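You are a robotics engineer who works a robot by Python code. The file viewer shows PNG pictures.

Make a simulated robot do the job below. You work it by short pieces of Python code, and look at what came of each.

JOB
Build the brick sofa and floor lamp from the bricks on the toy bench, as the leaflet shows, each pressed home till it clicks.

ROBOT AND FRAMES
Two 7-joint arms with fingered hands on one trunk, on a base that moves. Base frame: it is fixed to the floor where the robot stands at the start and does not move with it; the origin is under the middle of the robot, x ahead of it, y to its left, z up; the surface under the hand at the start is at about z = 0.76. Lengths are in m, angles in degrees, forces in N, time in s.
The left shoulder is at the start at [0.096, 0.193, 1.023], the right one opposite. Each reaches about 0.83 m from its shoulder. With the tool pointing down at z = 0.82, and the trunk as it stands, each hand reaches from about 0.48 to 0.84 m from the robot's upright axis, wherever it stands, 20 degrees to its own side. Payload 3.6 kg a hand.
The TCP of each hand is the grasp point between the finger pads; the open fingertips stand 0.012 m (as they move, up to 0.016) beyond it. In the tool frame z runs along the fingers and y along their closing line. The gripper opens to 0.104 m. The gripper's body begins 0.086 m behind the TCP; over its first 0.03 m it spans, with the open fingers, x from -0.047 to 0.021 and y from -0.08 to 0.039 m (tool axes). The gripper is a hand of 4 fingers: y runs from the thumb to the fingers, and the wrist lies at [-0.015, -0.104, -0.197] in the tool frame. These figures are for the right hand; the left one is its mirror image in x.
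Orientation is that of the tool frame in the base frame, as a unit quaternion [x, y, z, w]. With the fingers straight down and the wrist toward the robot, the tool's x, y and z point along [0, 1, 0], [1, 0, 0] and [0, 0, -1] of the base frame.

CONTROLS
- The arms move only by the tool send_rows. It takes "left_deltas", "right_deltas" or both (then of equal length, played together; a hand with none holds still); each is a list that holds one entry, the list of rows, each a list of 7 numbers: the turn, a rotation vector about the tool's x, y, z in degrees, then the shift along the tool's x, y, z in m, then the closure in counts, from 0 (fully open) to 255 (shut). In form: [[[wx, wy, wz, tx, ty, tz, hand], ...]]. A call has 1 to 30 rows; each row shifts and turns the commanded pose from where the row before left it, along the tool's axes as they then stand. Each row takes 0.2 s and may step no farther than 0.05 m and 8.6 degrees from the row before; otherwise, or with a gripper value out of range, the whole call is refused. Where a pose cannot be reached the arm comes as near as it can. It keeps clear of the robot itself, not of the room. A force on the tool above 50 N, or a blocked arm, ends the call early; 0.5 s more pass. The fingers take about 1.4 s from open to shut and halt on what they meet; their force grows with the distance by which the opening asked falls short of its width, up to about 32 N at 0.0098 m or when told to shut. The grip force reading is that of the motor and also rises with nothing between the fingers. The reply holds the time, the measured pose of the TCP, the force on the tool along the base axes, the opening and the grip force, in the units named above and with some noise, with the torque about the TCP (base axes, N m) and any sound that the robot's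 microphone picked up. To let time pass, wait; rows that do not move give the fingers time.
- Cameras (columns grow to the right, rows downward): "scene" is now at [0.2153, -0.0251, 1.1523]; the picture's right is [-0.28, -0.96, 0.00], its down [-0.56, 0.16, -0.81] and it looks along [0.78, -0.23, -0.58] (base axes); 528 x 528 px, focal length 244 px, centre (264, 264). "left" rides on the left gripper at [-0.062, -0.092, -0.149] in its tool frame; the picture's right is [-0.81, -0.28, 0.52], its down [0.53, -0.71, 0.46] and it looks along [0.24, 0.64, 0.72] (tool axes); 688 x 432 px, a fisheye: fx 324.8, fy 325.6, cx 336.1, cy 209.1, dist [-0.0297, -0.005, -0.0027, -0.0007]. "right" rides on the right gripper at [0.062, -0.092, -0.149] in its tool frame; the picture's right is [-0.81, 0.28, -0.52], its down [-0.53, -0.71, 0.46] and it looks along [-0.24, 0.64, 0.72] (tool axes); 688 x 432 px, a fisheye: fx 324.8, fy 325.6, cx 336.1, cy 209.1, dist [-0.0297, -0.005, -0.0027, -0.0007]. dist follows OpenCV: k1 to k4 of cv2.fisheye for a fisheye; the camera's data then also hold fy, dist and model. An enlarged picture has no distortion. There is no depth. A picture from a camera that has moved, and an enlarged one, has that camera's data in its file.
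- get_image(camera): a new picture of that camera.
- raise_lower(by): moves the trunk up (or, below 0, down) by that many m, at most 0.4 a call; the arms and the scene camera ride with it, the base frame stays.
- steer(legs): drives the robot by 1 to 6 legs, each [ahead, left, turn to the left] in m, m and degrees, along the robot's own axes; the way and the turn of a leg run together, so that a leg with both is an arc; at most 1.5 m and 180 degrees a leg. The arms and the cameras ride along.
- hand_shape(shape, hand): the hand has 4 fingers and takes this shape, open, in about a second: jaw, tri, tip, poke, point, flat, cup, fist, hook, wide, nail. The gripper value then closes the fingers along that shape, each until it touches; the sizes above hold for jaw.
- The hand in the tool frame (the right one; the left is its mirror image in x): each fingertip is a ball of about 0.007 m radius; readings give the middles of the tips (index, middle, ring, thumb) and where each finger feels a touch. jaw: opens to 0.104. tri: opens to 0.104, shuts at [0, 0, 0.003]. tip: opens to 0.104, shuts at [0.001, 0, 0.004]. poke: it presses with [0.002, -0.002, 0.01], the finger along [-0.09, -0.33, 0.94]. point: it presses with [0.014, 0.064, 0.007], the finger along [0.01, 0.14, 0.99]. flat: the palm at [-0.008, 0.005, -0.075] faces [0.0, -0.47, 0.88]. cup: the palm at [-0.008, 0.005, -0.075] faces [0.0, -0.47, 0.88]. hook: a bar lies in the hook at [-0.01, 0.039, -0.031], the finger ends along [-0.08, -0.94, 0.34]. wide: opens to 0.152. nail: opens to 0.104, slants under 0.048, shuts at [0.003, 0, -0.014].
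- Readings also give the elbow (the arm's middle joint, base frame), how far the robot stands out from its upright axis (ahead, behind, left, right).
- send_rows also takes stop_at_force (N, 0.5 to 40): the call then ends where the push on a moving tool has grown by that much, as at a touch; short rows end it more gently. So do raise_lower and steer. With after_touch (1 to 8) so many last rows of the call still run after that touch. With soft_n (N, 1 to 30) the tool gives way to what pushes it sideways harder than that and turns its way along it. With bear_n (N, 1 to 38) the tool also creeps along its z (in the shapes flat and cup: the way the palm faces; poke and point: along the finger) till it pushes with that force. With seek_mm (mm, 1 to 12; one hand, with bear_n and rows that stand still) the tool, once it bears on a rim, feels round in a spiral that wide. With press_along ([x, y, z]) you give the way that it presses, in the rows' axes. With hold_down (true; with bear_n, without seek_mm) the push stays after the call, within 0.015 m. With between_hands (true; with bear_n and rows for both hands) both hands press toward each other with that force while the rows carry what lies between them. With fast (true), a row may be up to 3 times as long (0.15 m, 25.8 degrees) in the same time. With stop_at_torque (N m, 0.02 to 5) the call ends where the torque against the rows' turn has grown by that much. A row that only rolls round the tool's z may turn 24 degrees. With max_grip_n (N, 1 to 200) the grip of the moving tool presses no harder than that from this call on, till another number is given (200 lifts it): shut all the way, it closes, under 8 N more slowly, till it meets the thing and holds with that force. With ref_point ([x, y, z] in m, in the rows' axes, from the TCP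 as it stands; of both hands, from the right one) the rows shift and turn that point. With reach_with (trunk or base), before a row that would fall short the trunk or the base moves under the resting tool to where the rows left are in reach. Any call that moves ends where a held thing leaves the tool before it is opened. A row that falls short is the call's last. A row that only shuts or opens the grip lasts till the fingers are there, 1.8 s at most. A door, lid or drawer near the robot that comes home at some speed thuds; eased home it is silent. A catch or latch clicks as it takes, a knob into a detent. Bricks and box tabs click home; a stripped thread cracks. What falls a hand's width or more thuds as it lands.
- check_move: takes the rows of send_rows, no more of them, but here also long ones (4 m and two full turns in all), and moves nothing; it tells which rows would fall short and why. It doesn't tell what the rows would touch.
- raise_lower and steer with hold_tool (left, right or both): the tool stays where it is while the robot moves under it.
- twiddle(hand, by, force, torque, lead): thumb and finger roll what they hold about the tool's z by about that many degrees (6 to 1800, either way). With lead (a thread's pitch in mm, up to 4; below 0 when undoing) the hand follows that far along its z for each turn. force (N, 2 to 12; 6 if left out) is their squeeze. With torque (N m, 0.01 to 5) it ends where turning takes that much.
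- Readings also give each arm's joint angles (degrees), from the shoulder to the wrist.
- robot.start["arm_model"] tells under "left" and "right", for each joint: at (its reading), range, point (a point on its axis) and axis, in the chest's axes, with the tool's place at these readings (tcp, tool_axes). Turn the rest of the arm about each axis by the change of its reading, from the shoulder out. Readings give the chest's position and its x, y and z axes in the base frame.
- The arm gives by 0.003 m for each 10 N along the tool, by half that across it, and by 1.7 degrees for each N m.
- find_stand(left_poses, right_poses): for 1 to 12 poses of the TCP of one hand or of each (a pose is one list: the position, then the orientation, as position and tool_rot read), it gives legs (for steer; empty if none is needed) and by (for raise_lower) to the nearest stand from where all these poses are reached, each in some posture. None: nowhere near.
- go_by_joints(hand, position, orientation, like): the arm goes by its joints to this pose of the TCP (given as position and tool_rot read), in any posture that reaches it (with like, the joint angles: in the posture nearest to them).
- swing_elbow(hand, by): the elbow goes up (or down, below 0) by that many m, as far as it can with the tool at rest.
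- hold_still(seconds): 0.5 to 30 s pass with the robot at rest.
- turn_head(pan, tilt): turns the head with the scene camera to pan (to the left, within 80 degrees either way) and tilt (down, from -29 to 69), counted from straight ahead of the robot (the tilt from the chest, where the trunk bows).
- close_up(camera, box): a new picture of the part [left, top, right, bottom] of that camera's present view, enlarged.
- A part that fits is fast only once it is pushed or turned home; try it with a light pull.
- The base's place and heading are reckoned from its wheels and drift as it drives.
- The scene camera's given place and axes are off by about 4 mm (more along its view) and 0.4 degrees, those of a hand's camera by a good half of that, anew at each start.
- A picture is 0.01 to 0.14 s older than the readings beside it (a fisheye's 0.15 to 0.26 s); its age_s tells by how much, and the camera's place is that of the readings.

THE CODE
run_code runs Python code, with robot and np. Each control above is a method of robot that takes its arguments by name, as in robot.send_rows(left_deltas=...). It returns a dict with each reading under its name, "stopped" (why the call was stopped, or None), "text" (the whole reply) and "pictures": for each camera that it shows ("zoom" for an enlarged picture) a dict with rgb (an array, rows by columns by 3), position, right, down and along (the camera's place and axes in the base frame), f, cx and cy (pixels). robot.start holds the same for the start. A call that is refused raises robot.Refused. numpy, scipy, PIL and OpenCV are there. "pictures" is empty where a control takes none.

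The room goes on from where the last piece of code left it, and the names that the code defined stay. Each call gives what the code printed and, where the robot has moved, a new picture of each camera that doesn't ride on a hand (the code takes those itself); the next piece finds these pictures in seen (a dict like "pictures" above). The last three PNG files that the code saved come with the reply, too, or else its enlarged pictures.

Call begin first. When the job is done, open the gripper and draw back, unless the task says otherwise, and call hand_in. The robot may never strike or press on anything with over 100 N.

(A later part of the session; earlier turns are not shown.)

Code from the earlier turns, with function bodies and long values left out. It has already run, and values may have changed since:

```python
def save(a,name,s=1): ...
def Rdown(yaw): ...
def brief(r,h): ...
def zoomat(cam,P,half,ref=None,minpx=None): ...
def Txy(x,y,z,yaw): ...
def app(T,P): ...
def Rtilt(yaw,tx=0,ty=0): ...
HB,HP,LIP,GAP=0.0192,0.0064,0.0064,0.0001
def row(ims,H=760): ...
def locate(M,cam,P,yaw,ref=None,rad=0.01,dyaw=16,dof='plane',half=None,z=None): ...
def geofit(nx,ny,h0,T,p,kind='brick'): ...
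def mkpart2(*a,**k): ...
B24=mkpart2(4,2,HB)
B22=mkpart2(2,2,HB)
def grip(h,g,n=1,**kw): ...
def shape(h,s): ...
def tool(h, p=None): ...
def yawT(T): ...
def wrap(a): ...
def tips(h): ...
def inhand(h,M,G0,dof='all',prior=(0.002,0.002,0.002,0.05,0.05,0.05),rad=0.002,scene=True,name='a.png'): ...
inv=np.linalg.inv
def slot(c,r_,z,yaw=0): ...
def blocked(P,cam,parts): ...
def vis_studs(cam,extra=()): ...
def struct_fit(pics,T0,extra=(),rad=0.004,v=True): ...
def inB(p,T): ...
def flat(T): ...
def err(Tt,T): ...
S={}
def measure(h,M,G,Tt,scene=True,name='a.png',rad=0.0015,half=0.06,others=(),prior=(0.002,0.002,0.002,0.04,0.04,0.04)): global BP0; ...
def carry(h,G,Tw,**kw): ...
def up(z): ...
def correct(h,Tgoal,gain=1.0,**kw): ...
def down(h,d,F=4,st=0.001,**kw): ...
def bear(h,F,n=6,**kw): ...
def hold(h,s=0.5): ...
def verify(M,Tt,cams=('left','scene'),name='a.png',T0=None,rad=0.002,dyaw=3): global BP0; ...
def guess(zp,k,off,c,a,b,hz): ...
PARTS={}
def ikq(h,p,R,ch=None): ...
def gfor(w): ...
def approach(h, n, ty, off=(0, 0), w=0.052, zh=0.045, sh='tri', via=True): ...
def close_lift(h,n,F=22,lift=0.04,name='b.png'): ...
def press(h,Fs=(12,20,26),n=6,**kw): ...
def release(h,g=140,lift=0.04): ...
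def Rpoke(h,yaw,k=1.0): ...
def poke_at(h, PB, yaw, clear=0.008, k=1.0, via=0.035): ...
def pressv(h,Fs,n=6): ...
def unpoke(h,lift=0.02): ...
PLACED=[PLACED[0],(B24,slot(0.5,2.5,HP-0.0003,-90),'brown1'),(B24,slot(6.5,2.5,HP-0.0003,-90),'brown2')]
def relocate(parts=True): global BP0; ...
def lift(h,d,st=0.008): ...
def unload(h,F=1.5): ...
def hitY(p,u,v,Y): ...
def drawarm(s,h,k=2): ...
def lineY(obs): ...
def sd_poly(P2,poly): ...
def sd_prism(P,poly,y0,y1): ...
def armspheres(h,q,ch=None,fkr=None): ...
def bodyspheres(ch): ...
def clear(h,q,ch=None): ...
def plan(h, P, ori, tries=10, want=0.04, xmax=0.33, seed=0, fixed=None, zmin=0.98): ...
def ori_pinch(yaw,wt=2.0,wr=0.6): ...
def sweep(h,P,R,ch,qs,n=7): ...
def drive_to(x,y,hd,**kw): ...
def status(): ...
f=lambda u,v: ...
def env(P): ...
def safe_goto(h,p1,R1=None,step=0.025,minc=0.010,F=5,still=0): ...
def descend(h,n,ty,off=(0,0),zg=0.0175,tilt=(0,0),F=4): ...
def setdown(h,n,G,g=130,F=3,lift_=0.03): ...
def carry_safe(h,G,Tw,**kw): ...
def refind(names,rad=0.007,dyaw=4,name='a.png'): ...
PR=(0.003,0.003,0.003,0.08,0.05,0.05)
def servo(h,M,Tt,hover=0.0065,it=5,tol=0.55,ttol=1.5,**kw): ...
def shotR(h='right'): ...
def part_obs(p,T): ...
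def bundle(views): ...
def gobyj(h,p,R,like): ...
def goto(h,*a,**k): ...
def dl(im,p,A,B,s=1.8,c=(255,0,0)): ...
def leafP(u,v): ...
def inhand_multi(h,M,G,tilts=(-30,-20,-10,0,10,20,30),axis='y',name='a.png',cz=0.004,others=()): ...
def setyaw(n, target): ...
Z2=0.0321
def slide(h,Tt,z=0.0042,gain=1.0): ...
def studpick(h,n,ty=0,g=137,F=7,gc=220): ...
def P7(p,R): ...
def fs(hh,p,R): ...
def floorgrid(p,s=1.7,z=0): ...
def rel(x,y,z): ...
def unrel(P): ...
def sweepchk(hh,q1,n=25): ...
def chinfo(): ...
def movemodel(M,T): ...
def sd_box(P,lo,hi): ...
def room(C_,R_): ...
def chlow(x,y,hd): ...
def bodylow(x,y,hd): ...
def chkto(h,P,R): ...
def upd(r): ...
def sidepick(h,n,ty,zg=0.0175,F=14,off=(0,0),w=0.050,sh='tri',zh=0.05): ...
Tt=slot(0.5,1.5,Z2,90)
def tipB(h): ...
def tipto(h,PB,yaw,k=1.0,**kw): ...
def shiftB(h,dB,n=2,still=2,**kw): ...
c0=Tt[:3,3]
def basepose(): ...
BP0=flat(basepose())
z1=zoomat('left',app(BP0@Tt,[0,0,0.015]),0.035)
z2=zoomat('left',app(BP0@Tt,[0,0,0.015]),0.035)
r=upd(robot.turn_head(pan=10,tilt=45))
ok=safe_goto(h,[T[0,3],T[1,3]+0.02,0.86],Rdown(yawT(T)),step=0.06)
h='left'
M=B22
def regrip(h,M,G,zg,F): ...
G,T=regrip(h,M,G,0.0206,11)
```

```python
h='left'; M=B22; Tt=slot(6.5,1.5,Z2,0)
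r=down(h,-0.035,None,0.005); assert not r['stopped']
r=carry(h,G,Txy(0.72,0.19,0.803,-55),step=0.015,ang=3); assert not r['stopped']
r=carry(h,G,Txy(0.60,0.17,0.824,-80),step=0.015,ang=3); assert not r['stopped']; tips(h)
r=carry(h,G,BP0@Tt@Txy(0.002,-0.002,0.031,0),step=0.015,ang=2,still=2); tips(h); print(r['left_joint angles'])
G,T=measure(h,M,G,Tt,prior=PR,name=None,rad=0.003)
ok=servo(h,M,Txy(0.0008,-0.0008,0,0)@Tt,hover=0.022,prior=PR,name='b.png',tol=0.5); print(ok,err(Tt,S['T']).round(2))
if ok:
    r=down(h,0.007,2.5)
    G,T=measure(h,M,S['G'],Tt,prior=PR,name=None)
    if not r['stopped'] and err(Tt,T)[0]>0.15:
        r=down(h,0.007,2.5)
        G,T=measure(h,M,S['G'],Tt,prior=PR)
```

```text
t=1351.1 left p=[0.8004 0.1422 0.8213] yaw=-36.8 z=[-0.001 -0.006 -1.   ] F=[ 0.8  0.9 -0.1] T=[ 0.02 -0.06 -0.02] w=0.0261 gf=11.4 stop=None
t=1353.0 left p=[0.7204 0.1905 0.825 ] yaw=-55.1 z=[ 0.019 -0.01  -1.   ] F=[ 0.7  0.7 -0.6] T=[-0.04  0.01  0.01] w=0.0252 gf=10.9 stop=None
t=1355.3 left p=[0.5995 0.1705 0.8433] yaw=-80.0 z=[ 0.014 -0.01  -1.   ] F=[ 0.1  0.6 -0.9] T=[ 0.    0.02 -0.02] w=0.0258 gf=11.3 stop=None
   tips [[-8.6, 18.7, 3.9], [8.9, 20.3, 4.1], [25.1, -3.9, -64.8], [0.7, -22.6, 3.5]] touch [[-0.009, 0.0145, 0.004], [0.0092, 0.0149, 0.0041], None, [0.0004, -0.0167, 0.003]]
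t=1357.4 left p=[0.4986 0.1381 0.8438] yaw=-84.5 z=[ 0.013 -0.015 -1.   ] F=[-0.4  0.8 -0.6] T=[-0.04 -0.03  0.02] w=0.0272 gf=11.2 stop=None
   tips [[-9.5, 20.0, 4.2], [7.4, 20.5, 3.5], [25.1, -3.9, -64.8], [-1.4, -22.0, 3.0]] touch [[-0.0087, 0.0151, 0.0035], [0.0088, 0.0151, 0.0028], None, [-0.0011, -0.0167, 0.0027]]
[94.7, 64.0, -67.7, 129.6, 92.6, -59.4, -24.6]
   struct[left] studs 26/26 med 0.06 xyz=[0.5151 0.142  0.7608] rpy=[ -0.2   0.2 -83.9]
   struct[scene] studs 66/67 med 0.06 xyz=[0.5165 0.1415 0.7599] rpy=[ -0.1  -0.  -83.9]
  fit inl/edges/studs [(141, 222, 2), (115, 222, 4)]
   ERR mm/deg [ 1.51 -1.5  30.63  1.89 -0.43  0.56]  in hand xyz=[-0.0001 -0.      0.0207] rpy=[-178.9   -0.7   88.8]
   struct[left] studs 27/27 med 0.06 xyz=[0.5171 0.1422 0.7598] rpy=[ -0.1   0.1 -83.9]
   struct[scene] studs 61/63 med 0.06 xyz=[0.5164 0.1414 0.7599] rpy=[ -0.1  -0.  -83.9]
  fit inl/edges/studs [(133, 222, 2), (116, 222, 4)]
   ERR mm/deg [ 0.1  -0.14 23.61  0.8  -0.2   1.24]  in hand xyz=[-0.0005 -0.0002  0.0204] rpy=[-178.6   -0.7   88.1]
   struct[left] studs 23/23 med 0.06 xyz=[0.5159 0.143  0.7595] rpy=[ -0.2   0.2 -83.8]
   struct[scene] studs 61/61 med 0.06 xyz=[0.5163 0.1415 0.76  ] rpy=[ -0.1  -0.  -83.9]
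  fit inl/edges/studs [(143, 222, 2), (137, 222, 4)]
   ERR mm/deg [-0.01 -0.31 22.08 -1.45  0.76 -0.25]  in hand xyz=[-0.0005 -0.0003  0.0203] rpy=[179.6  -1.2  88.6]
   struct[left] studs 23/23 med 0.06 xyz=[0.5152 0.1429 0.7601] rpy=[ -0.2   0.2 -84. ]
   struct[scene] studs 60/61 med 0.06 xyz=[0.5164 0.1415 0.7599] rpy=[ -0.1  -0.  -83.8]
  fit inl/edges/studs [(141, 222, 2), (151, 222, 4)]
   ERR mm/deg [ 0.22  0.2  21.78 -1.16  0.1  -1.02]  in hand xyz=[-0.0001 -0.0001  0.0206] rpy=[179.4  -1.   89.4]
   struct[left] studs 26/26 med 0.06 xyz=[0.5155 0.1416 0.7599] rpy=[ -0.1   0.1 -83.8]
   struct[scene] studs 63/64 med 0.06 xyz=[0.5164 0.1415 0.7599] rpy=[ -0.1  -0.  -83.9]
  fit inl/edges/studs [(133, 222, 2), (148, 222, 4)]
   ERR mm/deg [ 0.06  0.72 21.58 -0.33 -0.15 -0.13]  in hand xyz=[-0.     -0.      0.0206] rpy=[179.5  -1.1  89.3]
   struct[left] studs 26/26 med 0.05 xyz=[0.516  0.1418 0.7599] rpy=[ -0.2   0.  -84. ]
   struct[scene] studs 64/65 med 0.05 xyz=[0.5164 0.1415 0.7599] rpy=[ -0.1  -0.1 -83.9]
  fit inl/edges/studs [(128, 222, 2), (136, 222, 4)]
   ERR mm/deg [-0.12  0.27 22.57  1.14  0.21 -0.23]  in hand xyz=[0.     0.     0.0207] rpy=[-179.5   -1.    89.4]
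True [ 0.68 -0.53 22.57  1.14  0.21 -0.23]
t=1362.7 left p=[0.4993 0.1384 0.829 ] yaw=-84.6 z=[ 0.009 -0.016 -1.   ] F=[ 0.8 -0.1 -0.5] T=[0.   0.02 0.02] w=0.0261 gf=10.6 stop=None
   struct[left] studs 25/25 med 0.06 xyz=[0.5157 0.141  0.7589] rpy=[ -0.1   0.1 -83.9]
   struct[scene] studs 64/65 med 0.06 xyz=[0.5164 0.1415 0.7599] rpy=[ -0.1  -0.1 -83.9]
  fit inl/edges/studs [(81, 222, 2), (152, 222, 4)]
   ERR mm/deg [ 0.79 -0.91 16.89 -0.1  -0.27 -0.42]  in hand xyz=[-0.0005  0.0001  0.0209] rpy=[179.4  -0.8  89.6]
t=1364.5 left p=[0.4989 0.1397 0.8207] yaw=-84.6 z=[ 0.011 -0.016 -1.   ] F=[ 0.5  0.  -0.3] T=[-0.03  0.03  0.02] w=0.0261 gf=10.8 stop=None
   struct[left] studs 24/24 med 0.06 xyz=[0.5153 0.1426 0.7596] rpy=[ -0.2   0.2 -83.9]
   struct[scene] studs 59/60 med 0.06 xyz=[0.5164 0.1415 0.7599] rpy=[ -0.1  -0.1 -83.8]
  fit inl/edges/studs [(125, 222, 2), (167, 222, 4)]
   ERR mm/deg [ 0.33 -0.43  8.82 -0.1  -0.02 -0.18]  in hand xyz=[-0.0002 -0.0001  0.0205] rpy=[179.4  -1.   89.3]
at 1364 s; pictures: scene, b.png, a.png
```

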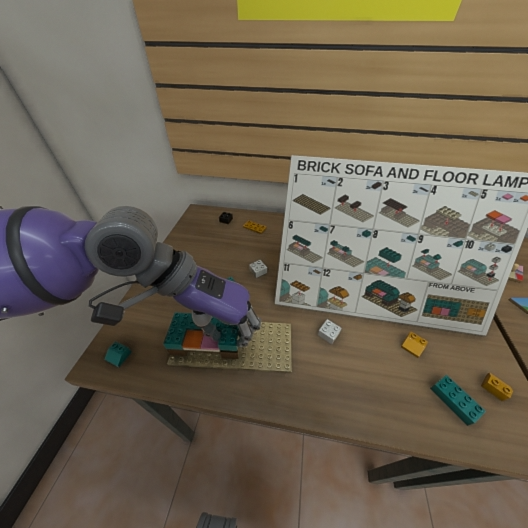

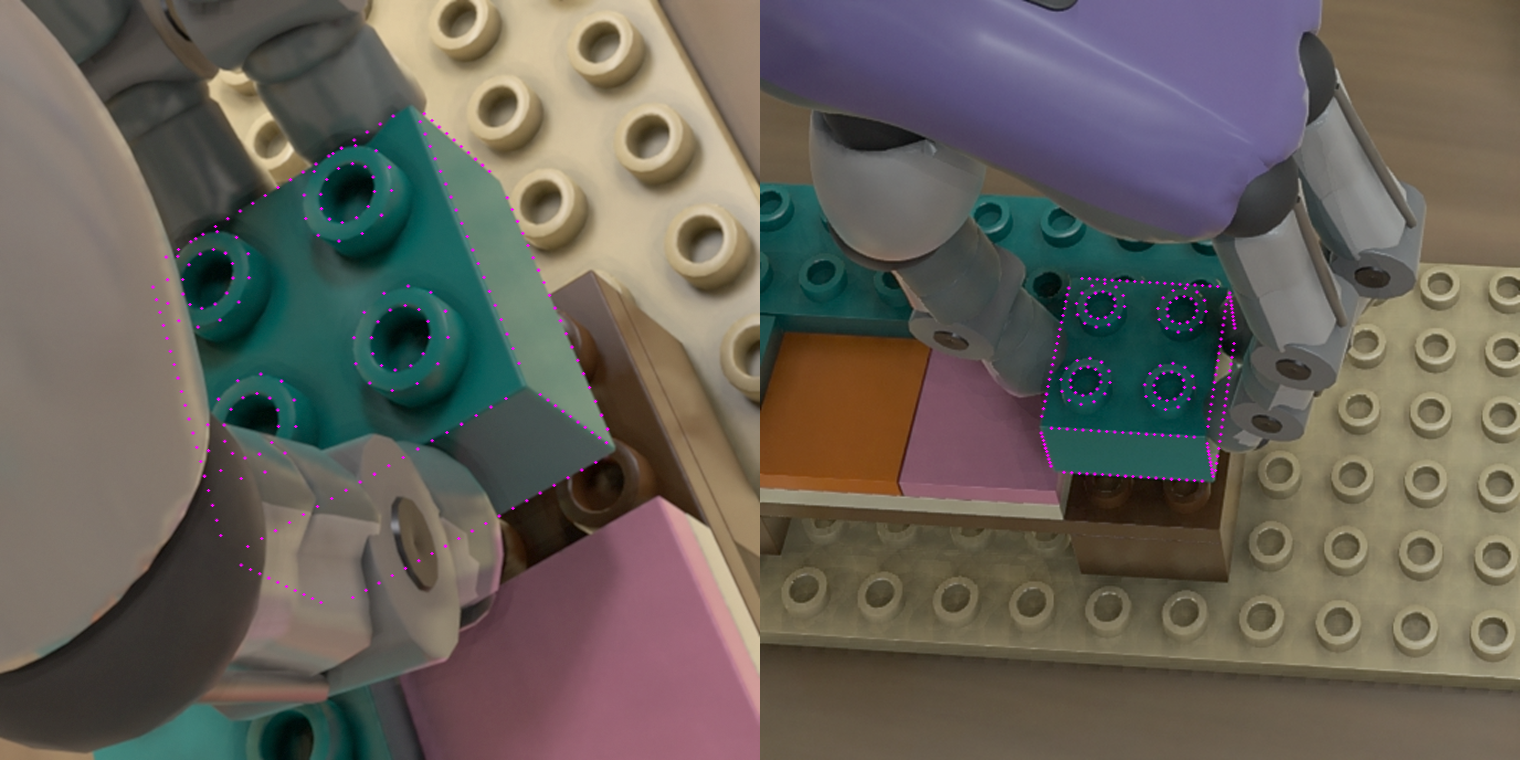

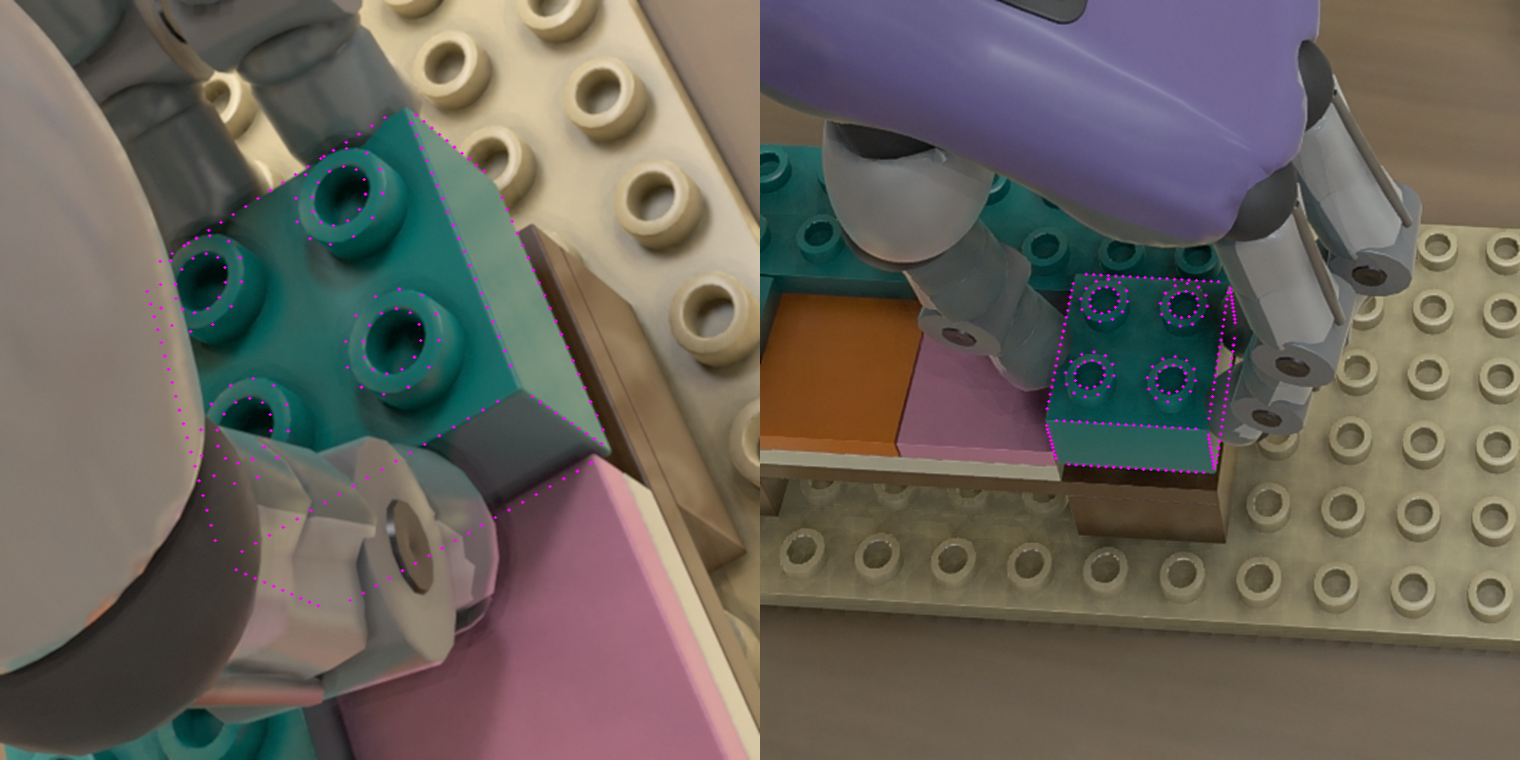

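```python
r=slide(h,Txy(-0.0001,0.0001,0,0)@Tt,0.007); brief(r,h); G,T=measure(h,M,S['G'],Tt,prior=PR,name=None)
r=down(h,0.007,3.0,0.0008); tips(h)
G,T=measure(h,M,S['G'],Tt,prior=PR)
```

```text
t=1365.1 left p=[0.4994 0.1401 0.8192] yaw=-84.6 z=[ 0.011 -0.016 -1.   ] F=[-0.1  0.4  0.3] T=[-0.03  0.01  0.  ] w=0.0261 gf=11.2 stop=None
   struct[left] studs 23/24 med 0.05 xyz=[0.5156 0.1432 0.7607] rpy=[ -0.1   0.2 -83.7]
   struct[scene] studs 52/55 med 0.05 xyz=[0.5164 0.1415 0.7599] rpy=[ -0.1  -0.1 -83.8]
  fit inl/edges/studs [(134, 222, 2), (136, 222, 4)]
   ERR mm/deg [ 0.29 -0.25  6.82  0.79  0.22 -0.21]  in hand xyz=[-0.0001 -0.0002  0.0206] rpy=[-179.7   -1.3   89.4]
t=1366.9 left p=[0.4997 0.1389 0.8172] yaw=-84.6 z=[ 0.01  -0.014 -1.   ] F=[0.  0.1 0.5] T=[ 0.03  0.03 -0.01] w=0.0261 gf=11.3 stop=stopped in row 6 (left hand): the force on the tool changed by as much as was asked; the commanded pose now lies on the row's line, as far along as the tool got
   > stopped in row 6 (left hand): the force on the tool changed by as much as was asked; the commanded pose now lies on the row's line, as far along as the tool got
   tips [[-7.7, 20.4, 4.3], [9.6, 19.9, 3.7], [25.1, -3.9, -64.8], [0.0, -22.7, 2.4]] touch [[-0.0084, 0.0153, 0.0036], [0.0096, 0.015, 0.004], None, [-0.0003, -0.0168, 0.0027]]
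   struct[left] studs 22/23 med 0.06 xyz=[0.5169 0.1414 0.7621] rpy=[ -0.2   0.1 -83.9]
   struct[scene] studs 59/61 med 0.06 xyz=[0.5163 0.1415 0.7599] rpy=[ -0.1  -0.1 -83.8]
  fit inl/edges/studs [(115, 222, 2), (110, 177, 4)]
   ERR mm/deg [-0.02 -0.09  4.63  1.55  0.87  0.54]  in hand xyz=[ 0.0001 -0.0006  0.0204] rpy=[-179.    -1.8   88.6]
at 1367 s; pictures: scene, a.png
```

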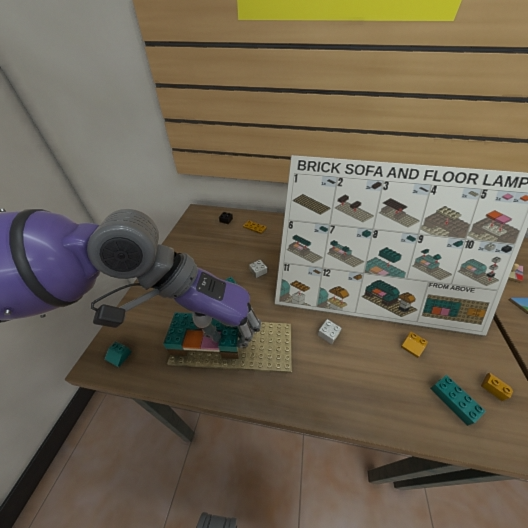

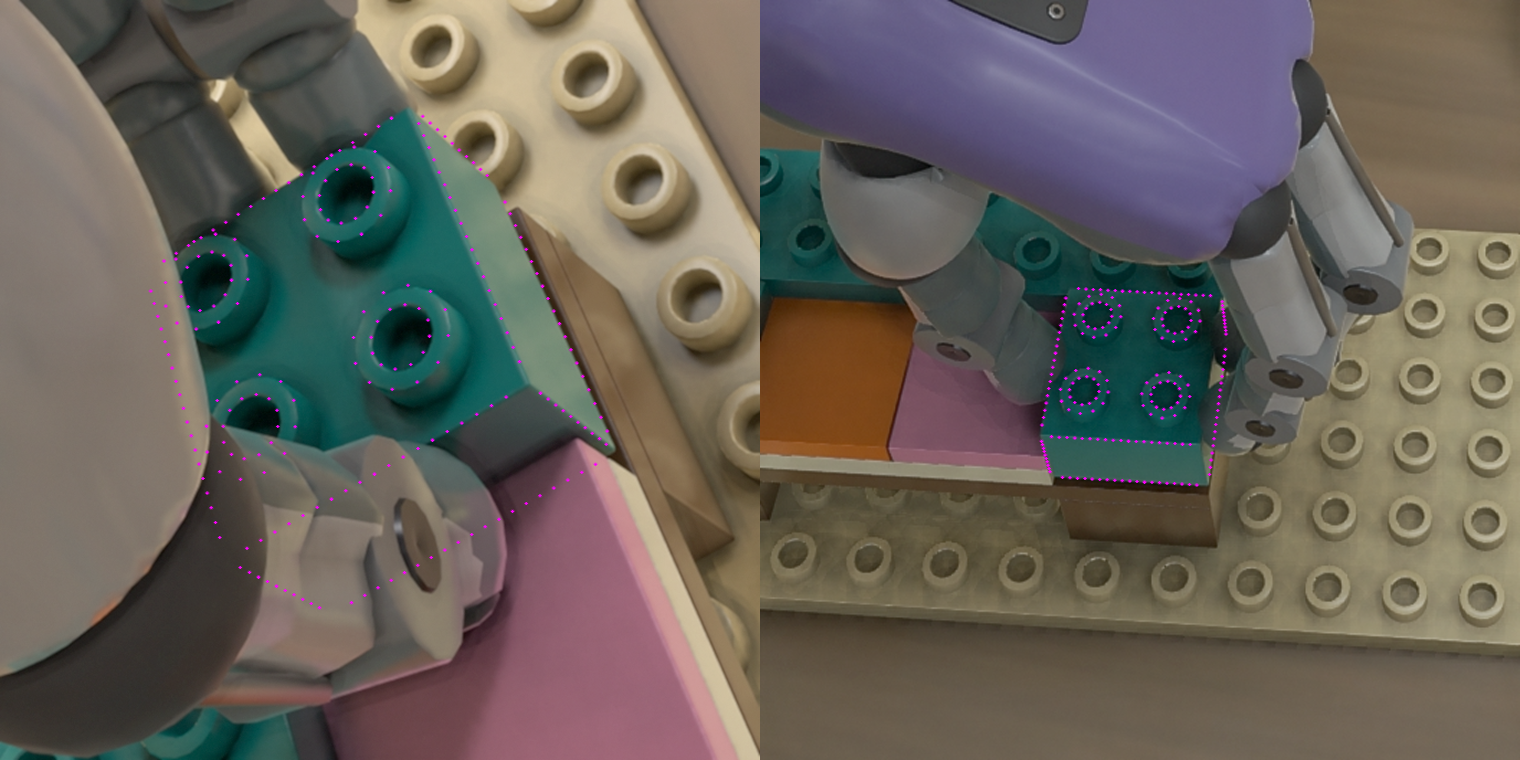

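```python
pressv(h,(5,),5); tips(h); G,T=measure(h,M,S['G'],Tt,prior=PR,name=None)
unload(h,1.0)
S['allow_loss']=True
r=grip(h,255,3,max_grip_n=3); r=grip(h,gfor(0.039),3,max_grip_n=20); brief(r,h)
S['allow_loss']=False
r=down(h,-0.010,None,0.002); r=lift(h,0.03)
T=verify(M,Tt,cams=('left','scene'),T0=Tt@up(0.0035),rad=0.0015)
```

```text
t=1368.0 left p=[0.4997 0.1389 0.817 ] yaw=-84.5 z=[ 0.01  -0.014 -1.   ] F=[-0.2  0.8  4.5] T=[0.1  0.02 0.03] w=0.026 gf=11.2 stop=None
   tips [[-7.7, 20.4, 4.3], [9.6, 19.9, 3.7], [25.1, -3.9, -64.8], [0.0, -22.7, 2.4]] touch [[-0.0079, 0.0145, 0.0037], [0.0091, 0.0157, 0.0039], None, [-0.0015, -0.0187, 0.0072]]
   struct[left] studs 24/24 med 0.07 xyz=[0.517  0.1415 0.7622] rpy=[ -0.1   0.2 -83.9]
   struct[scene] studs 62/63 med 0.05 xyz=[0.5163 0.1415 0.7599] rpy=[ -0.1  -0.1 -83.8]
  fit inl/edges/studs [(103, 222, 2), (134, 177, 4)]
   ERR mm/deg [ 0.03 -0.04  4.36  0.5   1.15 -0.43]  in hand xyz=[ 0.0003 -0.0006  0.0204] rpy=[180.   -2.   89.6]
t=1369.2 left p=[0.4997 0.1392 0.8172] yaw=-84.6 z=[ 0.011 -0.016 -1.   ] F=[0.6 0.1 0.8] T=[0.02 0.01 0.01] w=0.0261 gf=10.9 stop=None
t=1371.9 left p=[0.4996 0.1392 0.8173] yaw=-84.6 z=[ 0.01  -0.014 -1.   ] F=[-0.2 -1.1  0.7] T=[ 0.01 -0.02  0.  ] w=0.0386 gf=0.2 stop=None
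t=1373.2 left p=[0.4988 0.1392 0.8281] yaw=-84.6 z=[ 0.011 -0.016 -1.   ] F=[-0.3 -0.1  0.5] T=[ 0.04 -0.01  0.  ] w=0.0383 gf=0.0 stop=None
t=1374.4 left p=[0.5    0.1402 0.8569] yaw=-84.6 z=[ 0.011 -0.016 -1.   ] F=[-0.  -0.2  0.3] T=[-0.03  0.01 -0.03] w=0.0383 gf=0.2 stop=None
   struct[left] studs 37/38 med 0.06 xyz=[0.5173 0.1426 0.7608] rpy=[ -0.1   0.2 -84. ]
   struct[scene] studs 80/82 med 0.07 xyz=[0.5163 0.1415 0.76  ] rpy=[ -0.2  -0.  -83.9]
  fit inl/edges/studs [(160, 222, 1), (120, 177, 3)]
   VERIFY [-0.24  0.29  3.04  2.69  1.89  0.22]
at 1374 s; pictures: scene, a.png
```

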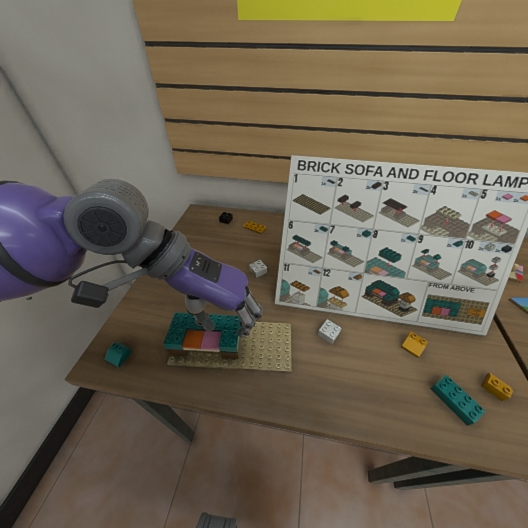

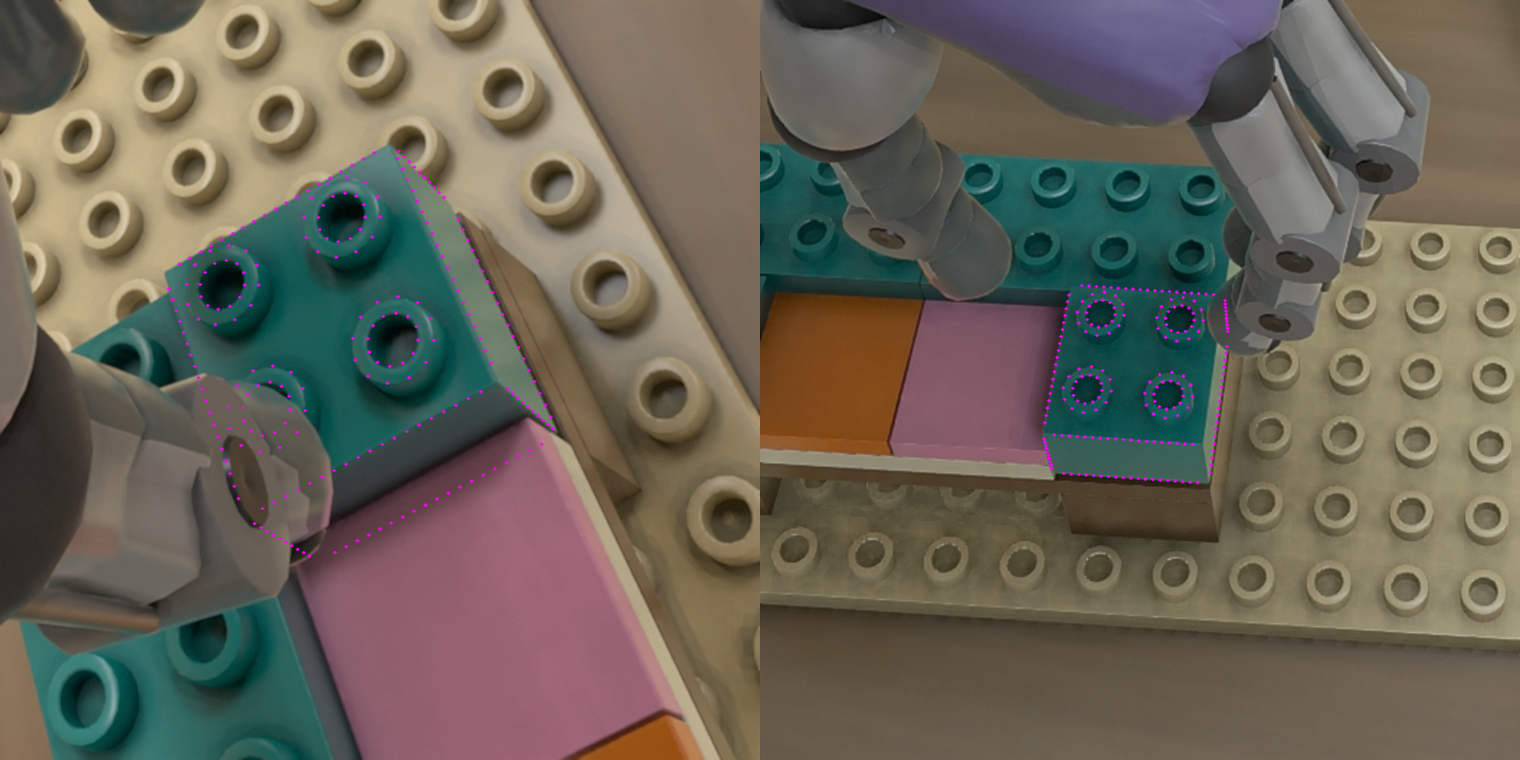

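```python
h='left'; c0=Tt[:3,3]
r=lift(h,0.03); shape(h,'poke'); grip(h,0,2); BP0=flat(basepose())
r=poke_at(h,c0+[0,0,HB+0.0035],-70,via=0.03); print((tipB(h)-c0)*1000)
ok=pressv(h,(6,11,15,18)); print(ok,(tipB(h)-c0)*1000)
unpoke(h,0.04); r=goto(h,[0.50,0.30,0.88],Rdown(-80),still=2)
T=verify(M,Tt,cams=('left','scene'),rad=0.001,dyaw=1)
```

```text
t=1375.7 left p=[0.5006 0.1393 0.8875] yaw=-84.6 z=[ 0.009 -0.016 -1.   ] F=[-0.1  0.  -0.5] T=[-0.03  0.01  0.04] w=0.0383 gf=0.0 stop=None
   tip err [-1.  -0.3  7. ]
t=1382.3 left p=[0.5029 0.1394 0.8273] yaw=-69.0 z=[ 0.028 -0.337 -0.941] F=[-0.2 -0.3  0.5] T=[-0.03 -0.01  0.01] w=0.0 gf=0.0 stop=stopped in row 8 (left hand): the force on the tool changed by as much as was asked; the commanded pose now lies on the row's line, as far along as the tool got
   > stopped in row 8 (left hand): the force on the tool changed by as much as was asked; the commanded pose now lies on the row's line, as far along as the tool got
[ 2.9272  0.6697 33.2244]
t=1384.0 left p=[0.5026 0.1411 0.8258] yaw=-69.1 z=[ 0.031 -0.339 -0.94 ] F=[ 0.1 -0.9  4.7] T=[-0.02 -0.07  0.  ] w=0.0 gf=0.1 stop=None
t=1385.3 left p=[0.5026 0.1398 0.8251] yaw=-69.0 z=[ 0.029 -0.349 -0.937] F=[ 0.8 -1.3 11.2] T=[-0.09 -0.04  0.03] w=0.0 gf=0.1 stop=None
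t=1387.0 left p=[0.5024 0.1393 0.8232] yaw=-68.9 z=[ 0.032 -0.35  -0.936] F=[-0.9 -0.3 17.6] T=[-0.02 -0.07 -0.01] w=0.0 gf=0.1 stop=None
   > heard: click
True [ 1.2097 -1.596  29.1211]
t=1388.3 left p=[0.5022 0.1407 0.8253] yaw=-68.9 z=[ 0.026 -0.341 -0.94 ] F=[-0.2  0.7  0.3] T=[-0.01 -0.   -0.05] w=0.0 gf=0.0 stop=None
t=1389.2 left p=[0.5018 0.1402 0.8299] yaw=-68.8 z=[ 0.025 -0.344 -0.939] F=[-0.1 -0.4  0. ] T=[ 0.02 -0.04  0.02] w=0.0 gf=0.0 stop=None
t=1390.5 left p=[0.5032 0.1406 0.8644] yaw=-68.8 z=[ 0.025 -0.344 -0.939] F=[0.  0.2 0.1] T=[ 0.05 -0.03  0.  ] w=0.0 gf=0.1 stop=None
t=1392.2 left p=[0.4994 0.2997 0.8803] yaw=-80.0 z=[ 0.004  0.001 -1.   ] F=[-0.6 -0.7  0. ] T=[ 0.02  0.01 -0.02] w=0.0 gf=0.1 stop=None
   struct[left] studs 72/72 med 0.04 xyz=[0.5157 0.1428 0.7602] rpy=[ -0.1   0.  -84. ]
   struct[scene] studs 97/98 med 0.05 xyz=[0.5165 0.1416 0.7598] rpy=[ -0.1  -0.1 -83.9]
  fit inl/edges/studs [(127, 177, 2), (146, 177, 4)]
   VERIFY [-0.2   0.04 -0.42  0.08  0.68  0.19]
at 1392 s; pictures: scene, a.png
```

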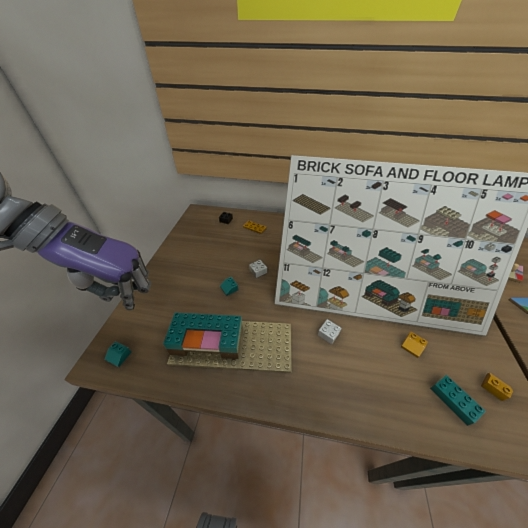

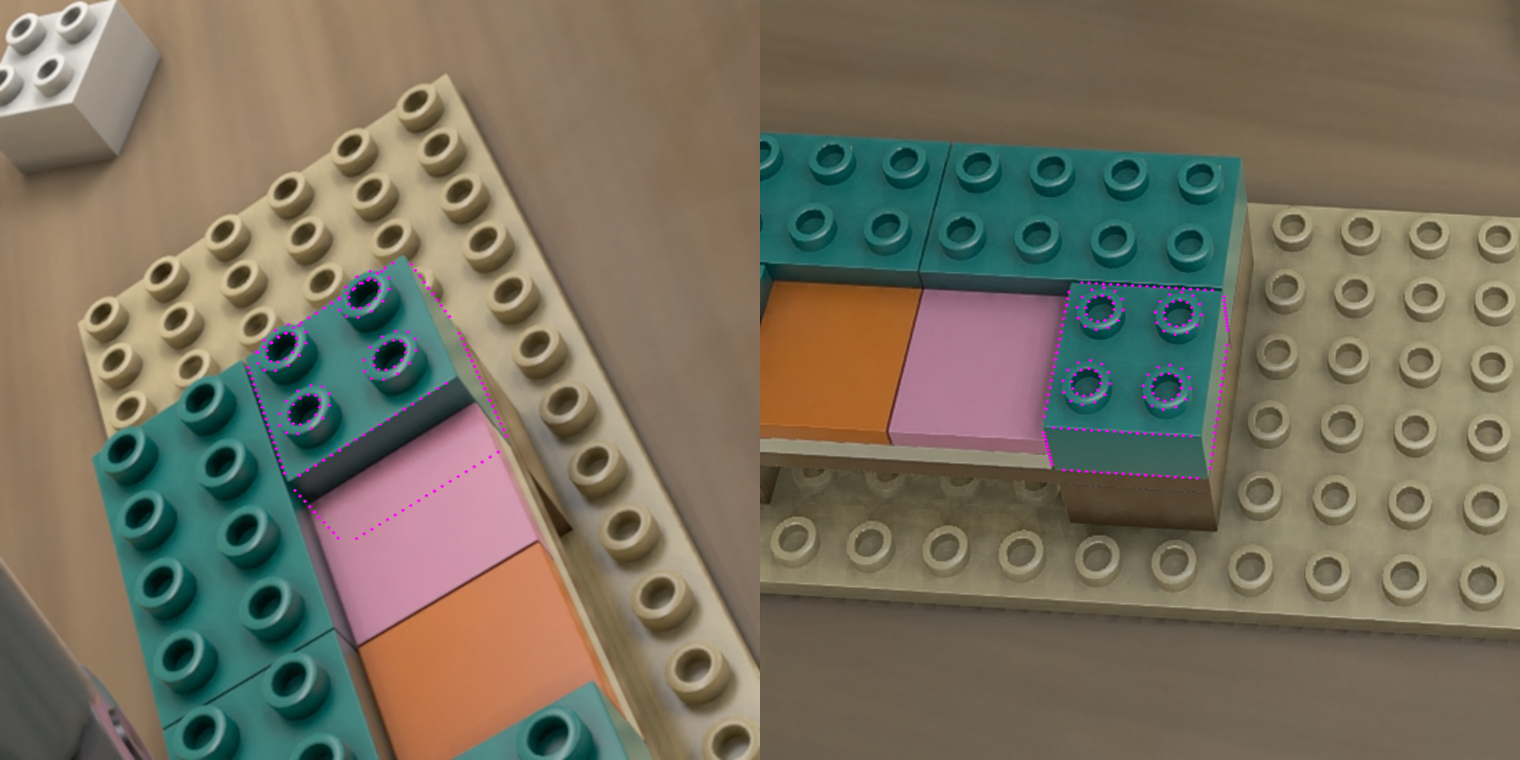

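```python
PLACED.append((B22,Tt@up(-0.0002),'tealB')); PARTS.pop('tealB')
r=goto('left',[0.52,0.42,0.93],Rdown(-70))
r=drive_to(0.02,0.05,0); r=upd(robot.turn_head(pan=-5,tilt=42)); s2=relocate(False)
refind(['teal2','amber1','amber2'],name=None); setyaw('teal2',-140)
h='right'; M,T=PARTS['teal2']
for ty in (90,):
    print(ikq(h,T[:3,3]+[0,0,0.018],Rdown(yawT(T)+ty)))
r=goto(h,[0.45,-0.26,0.88],Rdown(-20)); shape(h,'tri'); grip(h,gfor(0.05),2)
G,T=sidepick(h,'teal2',90,zg=0.0165,F=20)
```

```text
t=1393.4 left p=[0.5202 0.4189 0.9292] yaw=-70.2 z=[-0.006 -0.002 -1.   ] F=[-1.   0.2  0.3] T=[ 0.03 -0.01 -0.02] w=0.0 gf=0.1 stop=None
base [0.0154 0.0513 0.    ] None [0.459, 0.28, 0.6, 0.572]
   struct[scene] studs 64/64 med 0.04 xyz=[0.5164 0.1419 0.7597] rpy=[  0.    0.  -83.9]
   shift xyz=[-0.0003 -0.0001  0.    ] rpy=[0. 0. 0.]
teal2   fit inl/edges/studs [(215, 273, 8)]
   xyz=[ 0.4804 -0.2422  0.7597] rpy=[   0.     0.  -139.9] 23.6
amber1   fit inl/edges/studs [(104, 184, 2)]
   xyz=[ 0.5685 -0.1986  0.7597] rpy=[  0.   0. 147.] 24.1
amber2   fit inl/edges/studs [(96, 166, 2)]
   xyz=[ 0.515  -0.3193  0.7597] rpy=[  0.    0.  -39.8] 23.5
teal2 yaw -139.9
(array([ 126.,   63., -117.,  127.,   43.,  -88.,  123.]), np.float64(0.0), 17)
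t=1398.0 right p=[ 0.4497 -0.2603  0.8801] yaw=-20.2 z=[ 0.006  0.003 -1.   ] F=[ 0.1 -0.2  0.2] T=[ 0.03 -0.03  0.01] w=0.0 gf=0.0 stop=None
t=1403.7 right p=[ 0.4798 -0.2424  0.8085] yaw=-50.1 z=[ 0.001 -0.002 -1.   ] F=[-0.5  0.5  0.3] T=[-0.01  0.02  0.01] w=0.0498 gf=0.0 stop=None
  fit inl/edges/studs [(167, 318, 3)]
   xyz=[ 0.4807 -0.2404  0.7597] rpy=[   0.     0.  -139.8] 19.0
t=1405.7 right p=[ 0.4811 -0.2409  0.7796] yaw=-49.5 z=[-0.     0.004 -1.   ] F=[-0.5  0.6  0.4] T=[ 0.03 -0.03  0.01] w=0.0498 gf=0.0 stop=None
t=1406.2 right p=[ 0.4811 -0.2407  0.7795] yaw=-49.5 z=[-0.     0.004 -1.   ] F=[-0.2 -0.3 -0.9] T=[ 0.03 -0.01 -0.02] w=0.0498 gf=0.1 stop=None
  fit inl/edges/studs [(212, 318, 2)]
   world xyz=[ 0.4816 -0.2438  0.7597] rpy=[   0.     0.1 -139.8] in hand xyz=[-0.0004  0.0011  0.0202] rpy=[-179.8    0.1 -179.9]
   trim [-0.4  1.1  3.7]
  fit inl/edges/studs [(211, 318, 2)]
   world xyz=[ 0.4813 -0.2413  0.7592] rpy=[   0.     0.1 -139.8] in hand xyz=[-0.0001 -0.0002  0.0167] rpy=[-179.8    0.1 -179.9]
t=1409.3 right p=[ 0.4817 -0.2414  0.7758] yaw=-49.5 z=[-0.     0.004 -1.   ] F=[-0.8  0.3  0.5] T=[-0.04  0.01 -0.02] w=0.0245 gf=19.8 stop=None
   tips [[8.9, 19.0, 3.6], [-9.0, 19.2, 3.8], [-24.7, -6.1, -64.1], [0.2, -21.8, 2.7]] touch [[0.0085, 0.0149, 0.0043], [-0.0096, 0.015, 0.0043], None, [0.0, -0.0163, 0.0032]]
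t=1410.2 right p=[ 0.4819 -0.2419  0.7816] yaw=-49.5 z=[-0.     0.004 -1.   ] F=[ 0.2 -0.2  0.3] T=[-0.03  0.01  0.  ] w=0.0245 gf=19.1 stop=None
  fit inl/edges/studs [(190, 318, 3)]
   world xyz=[ 0.4816 -0.2391  0.765 ] rpy=[  -1.4   -0.5 -139.6] in hand xyz=[-0.     -0.0003  0.0163] rpy=[ 179.     0.7 -180. ]
t=1413.2 right p=[ 0.4821 -0.242   0.7815] yaw=-49.5 z=[-0.     0.004 -1.   ] F=[-0.2 -0.5 -0.5] T=[-0.01  0.    0.03] w=0.0245 gf=19.9 stop=None
   tips [[8.9, 19.0, 3.6], [-9.0, 19.2, 3.8], [-24.3, -5.0, -65.1], [0.2, -21.8, 2.7]] touch [[0.0092, 0.015, 0.0045], [-0.0086, 0.015, 0.0041], None, [-0.0001, -0.017, 0.0036]]
  fit inl/edges/studs [(190, 318, 3)]
   world xyz=[ 0.4817 -0.2392  0.7651] rpy=[  -1.4   -0.4 -139.6] in hand xyz=[-0.     -0.0004  0.0162] rpy=[ 179.     0.7 -180. ]
at 1413 s; pictures: scene, a.png
```

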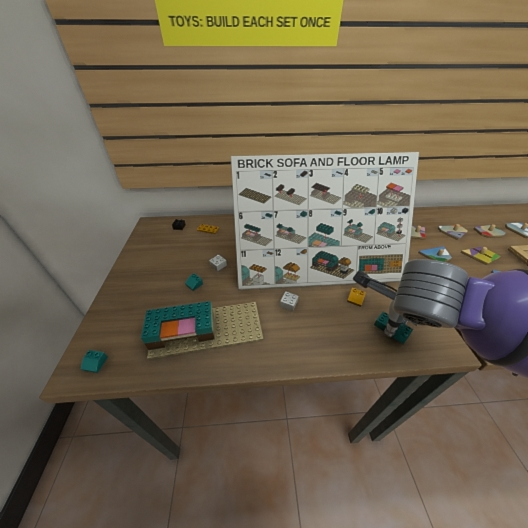

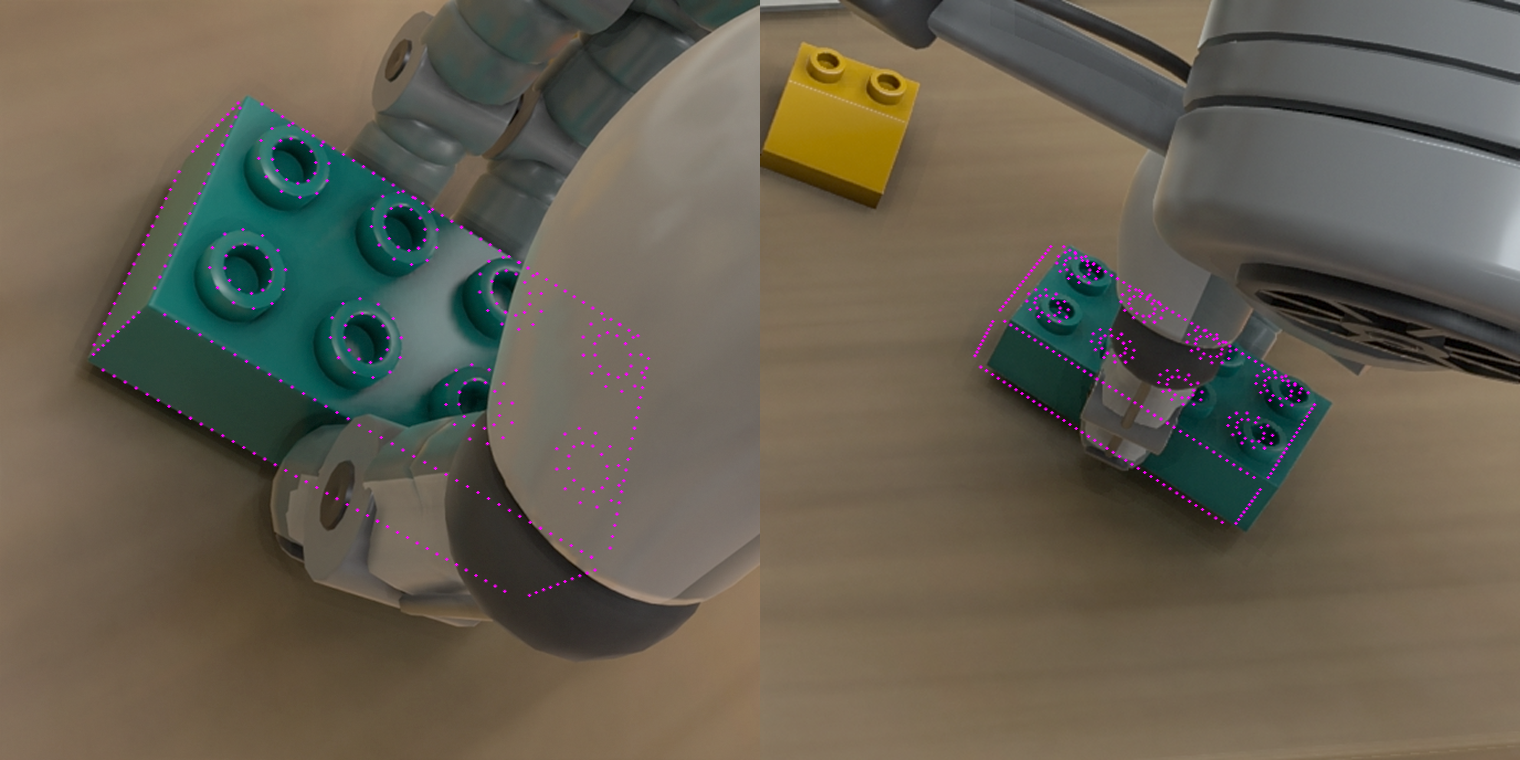

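```python
h='right'; M=B24; Z4=0.0511; Tt=slot(3.5,3.5,Z4,0)
r=goto('left',[0.54,0.41,0.88],Rtilt(-95,-10,0))
r=down(h,-0.04,None,0.008); assert not r['stopped']
r=carry(h,G,Txy(0.50,-0.08,0.81,-105),step=0.02,ang=4); assert not r['stopped']
r=carry(h,G,Txy(0.52,0.05,0.84,-88),step=0.02,ang=4); assert not r['stopped']
r=carry(h,G,BP0@Tt@up(0.028),step=0.02,ang=3); assert not r['stopped']
r=carry(h,G,BP0@Tt@up(0.014),step=0.007,ang=3,still=2); print(r['right_joint angles'])
KW=dict(scene=False,others=['left'],prior=PR)
G,T=measure(h,M,G,Tt,name=None,rad=0.003,**KW)
ok=servo(h,M,Tt,name='b.png',tol=0.5,**KW); print(ok,err(Tt,S['T']).round(2))
if ok:
    r=down(h,0.009,3)
    G,T=measure(h,M,S['G'],Tt,**KW)
```

```text
t=1415.1 left p=[0.5414 0.4086 0.8806] yaw=-95.1 z=[-0.011 -0.174 -0.985] F=[-0.6 -0.2 -0.6] T=[ 0.03 -0.02  0.  ] w=0.0 gf=0.2 stop=None
t=1416.4 right p=[ 0.4803 -0.2417  0.8213] yaw=-49.5 z=[-0.     0.004 -1.   ] F=[-0.6 -0.4  0.7] T=[0.01 0.04 0.01] w=0.0245 gf=19.5 stop=None
t=1418.7 right p=[ 0.5014 -0.0807  0.8264] yaw=-14.9 z=[ 0.022  0.008 -1.   ] F=[ 0.2 -1.2  0.3] T=[ 0.01 -0.    0.02] w=0.0247 gf=20.4 stop=None
t=1420.5 right p=[0.5208 0.05   0.8564] yaw=1.7 z=[ 0.014  0.008 -1.   ] F=[-0.6  0.6  0.1] T=[ 0.   -0.01  0.  ] w=0.0247 gf=19.7 stop=None
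t=1422.5 right p=[0.5266 0.19   0.8546] yaw=6.0 z=[ 0.021  0.018 -1.   ] F=[ 0.6 -0.4  0.2] T=[ 0.01 -0.    0.04] w=0.0247 gf=19.6 stop=None
t=1423.4 right p=[0.5267 0.1913 0.842 ] yaw=6.4 z=[ 0.017  0.014 -1.   ] F=[ 0.2  0.2 -0.9] T=[-0.01 -0.    0.  ] w=0.0247 gf=20.1 stop=None
[101.8, 1.5, -77.5, 96.6, 31.4, -96.2, 77.3]
   struct[right] studs 38/38 med 0.02 xyz=[0.5167 0.1431 0.7594] rpy=[  0.    0.3 -83.9]
   !! too few studs 0
  fit inl/edges/studs [(178, 318, 3)]
   ERR mm/deg [ 0.15 -0.52 14.45  0.64 -0.28 -0.74]  in hand xyz=[ 0.0001 -0.0006  0.0161] rpy=[ 179.5    0.8 -179. ]
   struct[right] studs 38/38 med 0.03 xyz=[0.5177 0.1431 0.76  ] rpy=[ -0.    0.  -83.7]
   !! too few studs 0
  fit inl/edges/studs [(180, 318, 3)]
   ERR mm/deg [-0.19 -0.83  7.94 -0.03  0.04 -0.4 ]  in hand xyz=[ 0.0002 -0.0006  0.0161] rpy=[ 179.6    0.8 -179. ]
   struct[right] studs 38/38 med 0.03 xyz=[0.5185 0.1432 0.7599] rpy=[ -0.1   0.  -83.4]
   !! too few studs 0
  fit inl/edges/studs [(181, 318, 3)]
   ERR mm/deg [ 0.29  0.19  6.76 -0.06  0.23  0.77]  in hand xyz=[-0.0002 -0.0006  0.0161] rpy=[ 179.5    0.6 -180. ]
True [ 0.29  0.19  6.76 -0.06  0.23  0.77]
t=1427.0 right p=[0.5281 0.1913 0.8302] yaw=7.4 z=[ 0.006  0.015 -1.   ] F=[ 0.1 -0.   1. ] T=[-0.02  0.    0.02] w=0.0247 gf=19.5 stop=stopped in row 7 (right hand): the force on the tool changed by as much as was asked; the commanded pose now lies on the row's line, as far along as the tool got
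   > stopped in row 7 (right hand): the force on the tool changed by as much as was asked; the commanded pose now lies on the row's line, as far along as the tool got
   struct[right] studs 36/36 med 0.03 xyz=[0.5172 0.1432 0.7603] rpy=[  0.    0.1 -83.7]
   !! too few studs 0
  fit inl/edges/studs [(175, 318, 3)]
   ERR mm/deg [ 1.3   0.02  3.61 -0.11 -0.15  1.27]  in hand xyz=[-0.0003 -0.0007  0.016 ] rpy=[179.5   1.  179.8]
at 1427 s; pictures: scene, b.png, a.png
```

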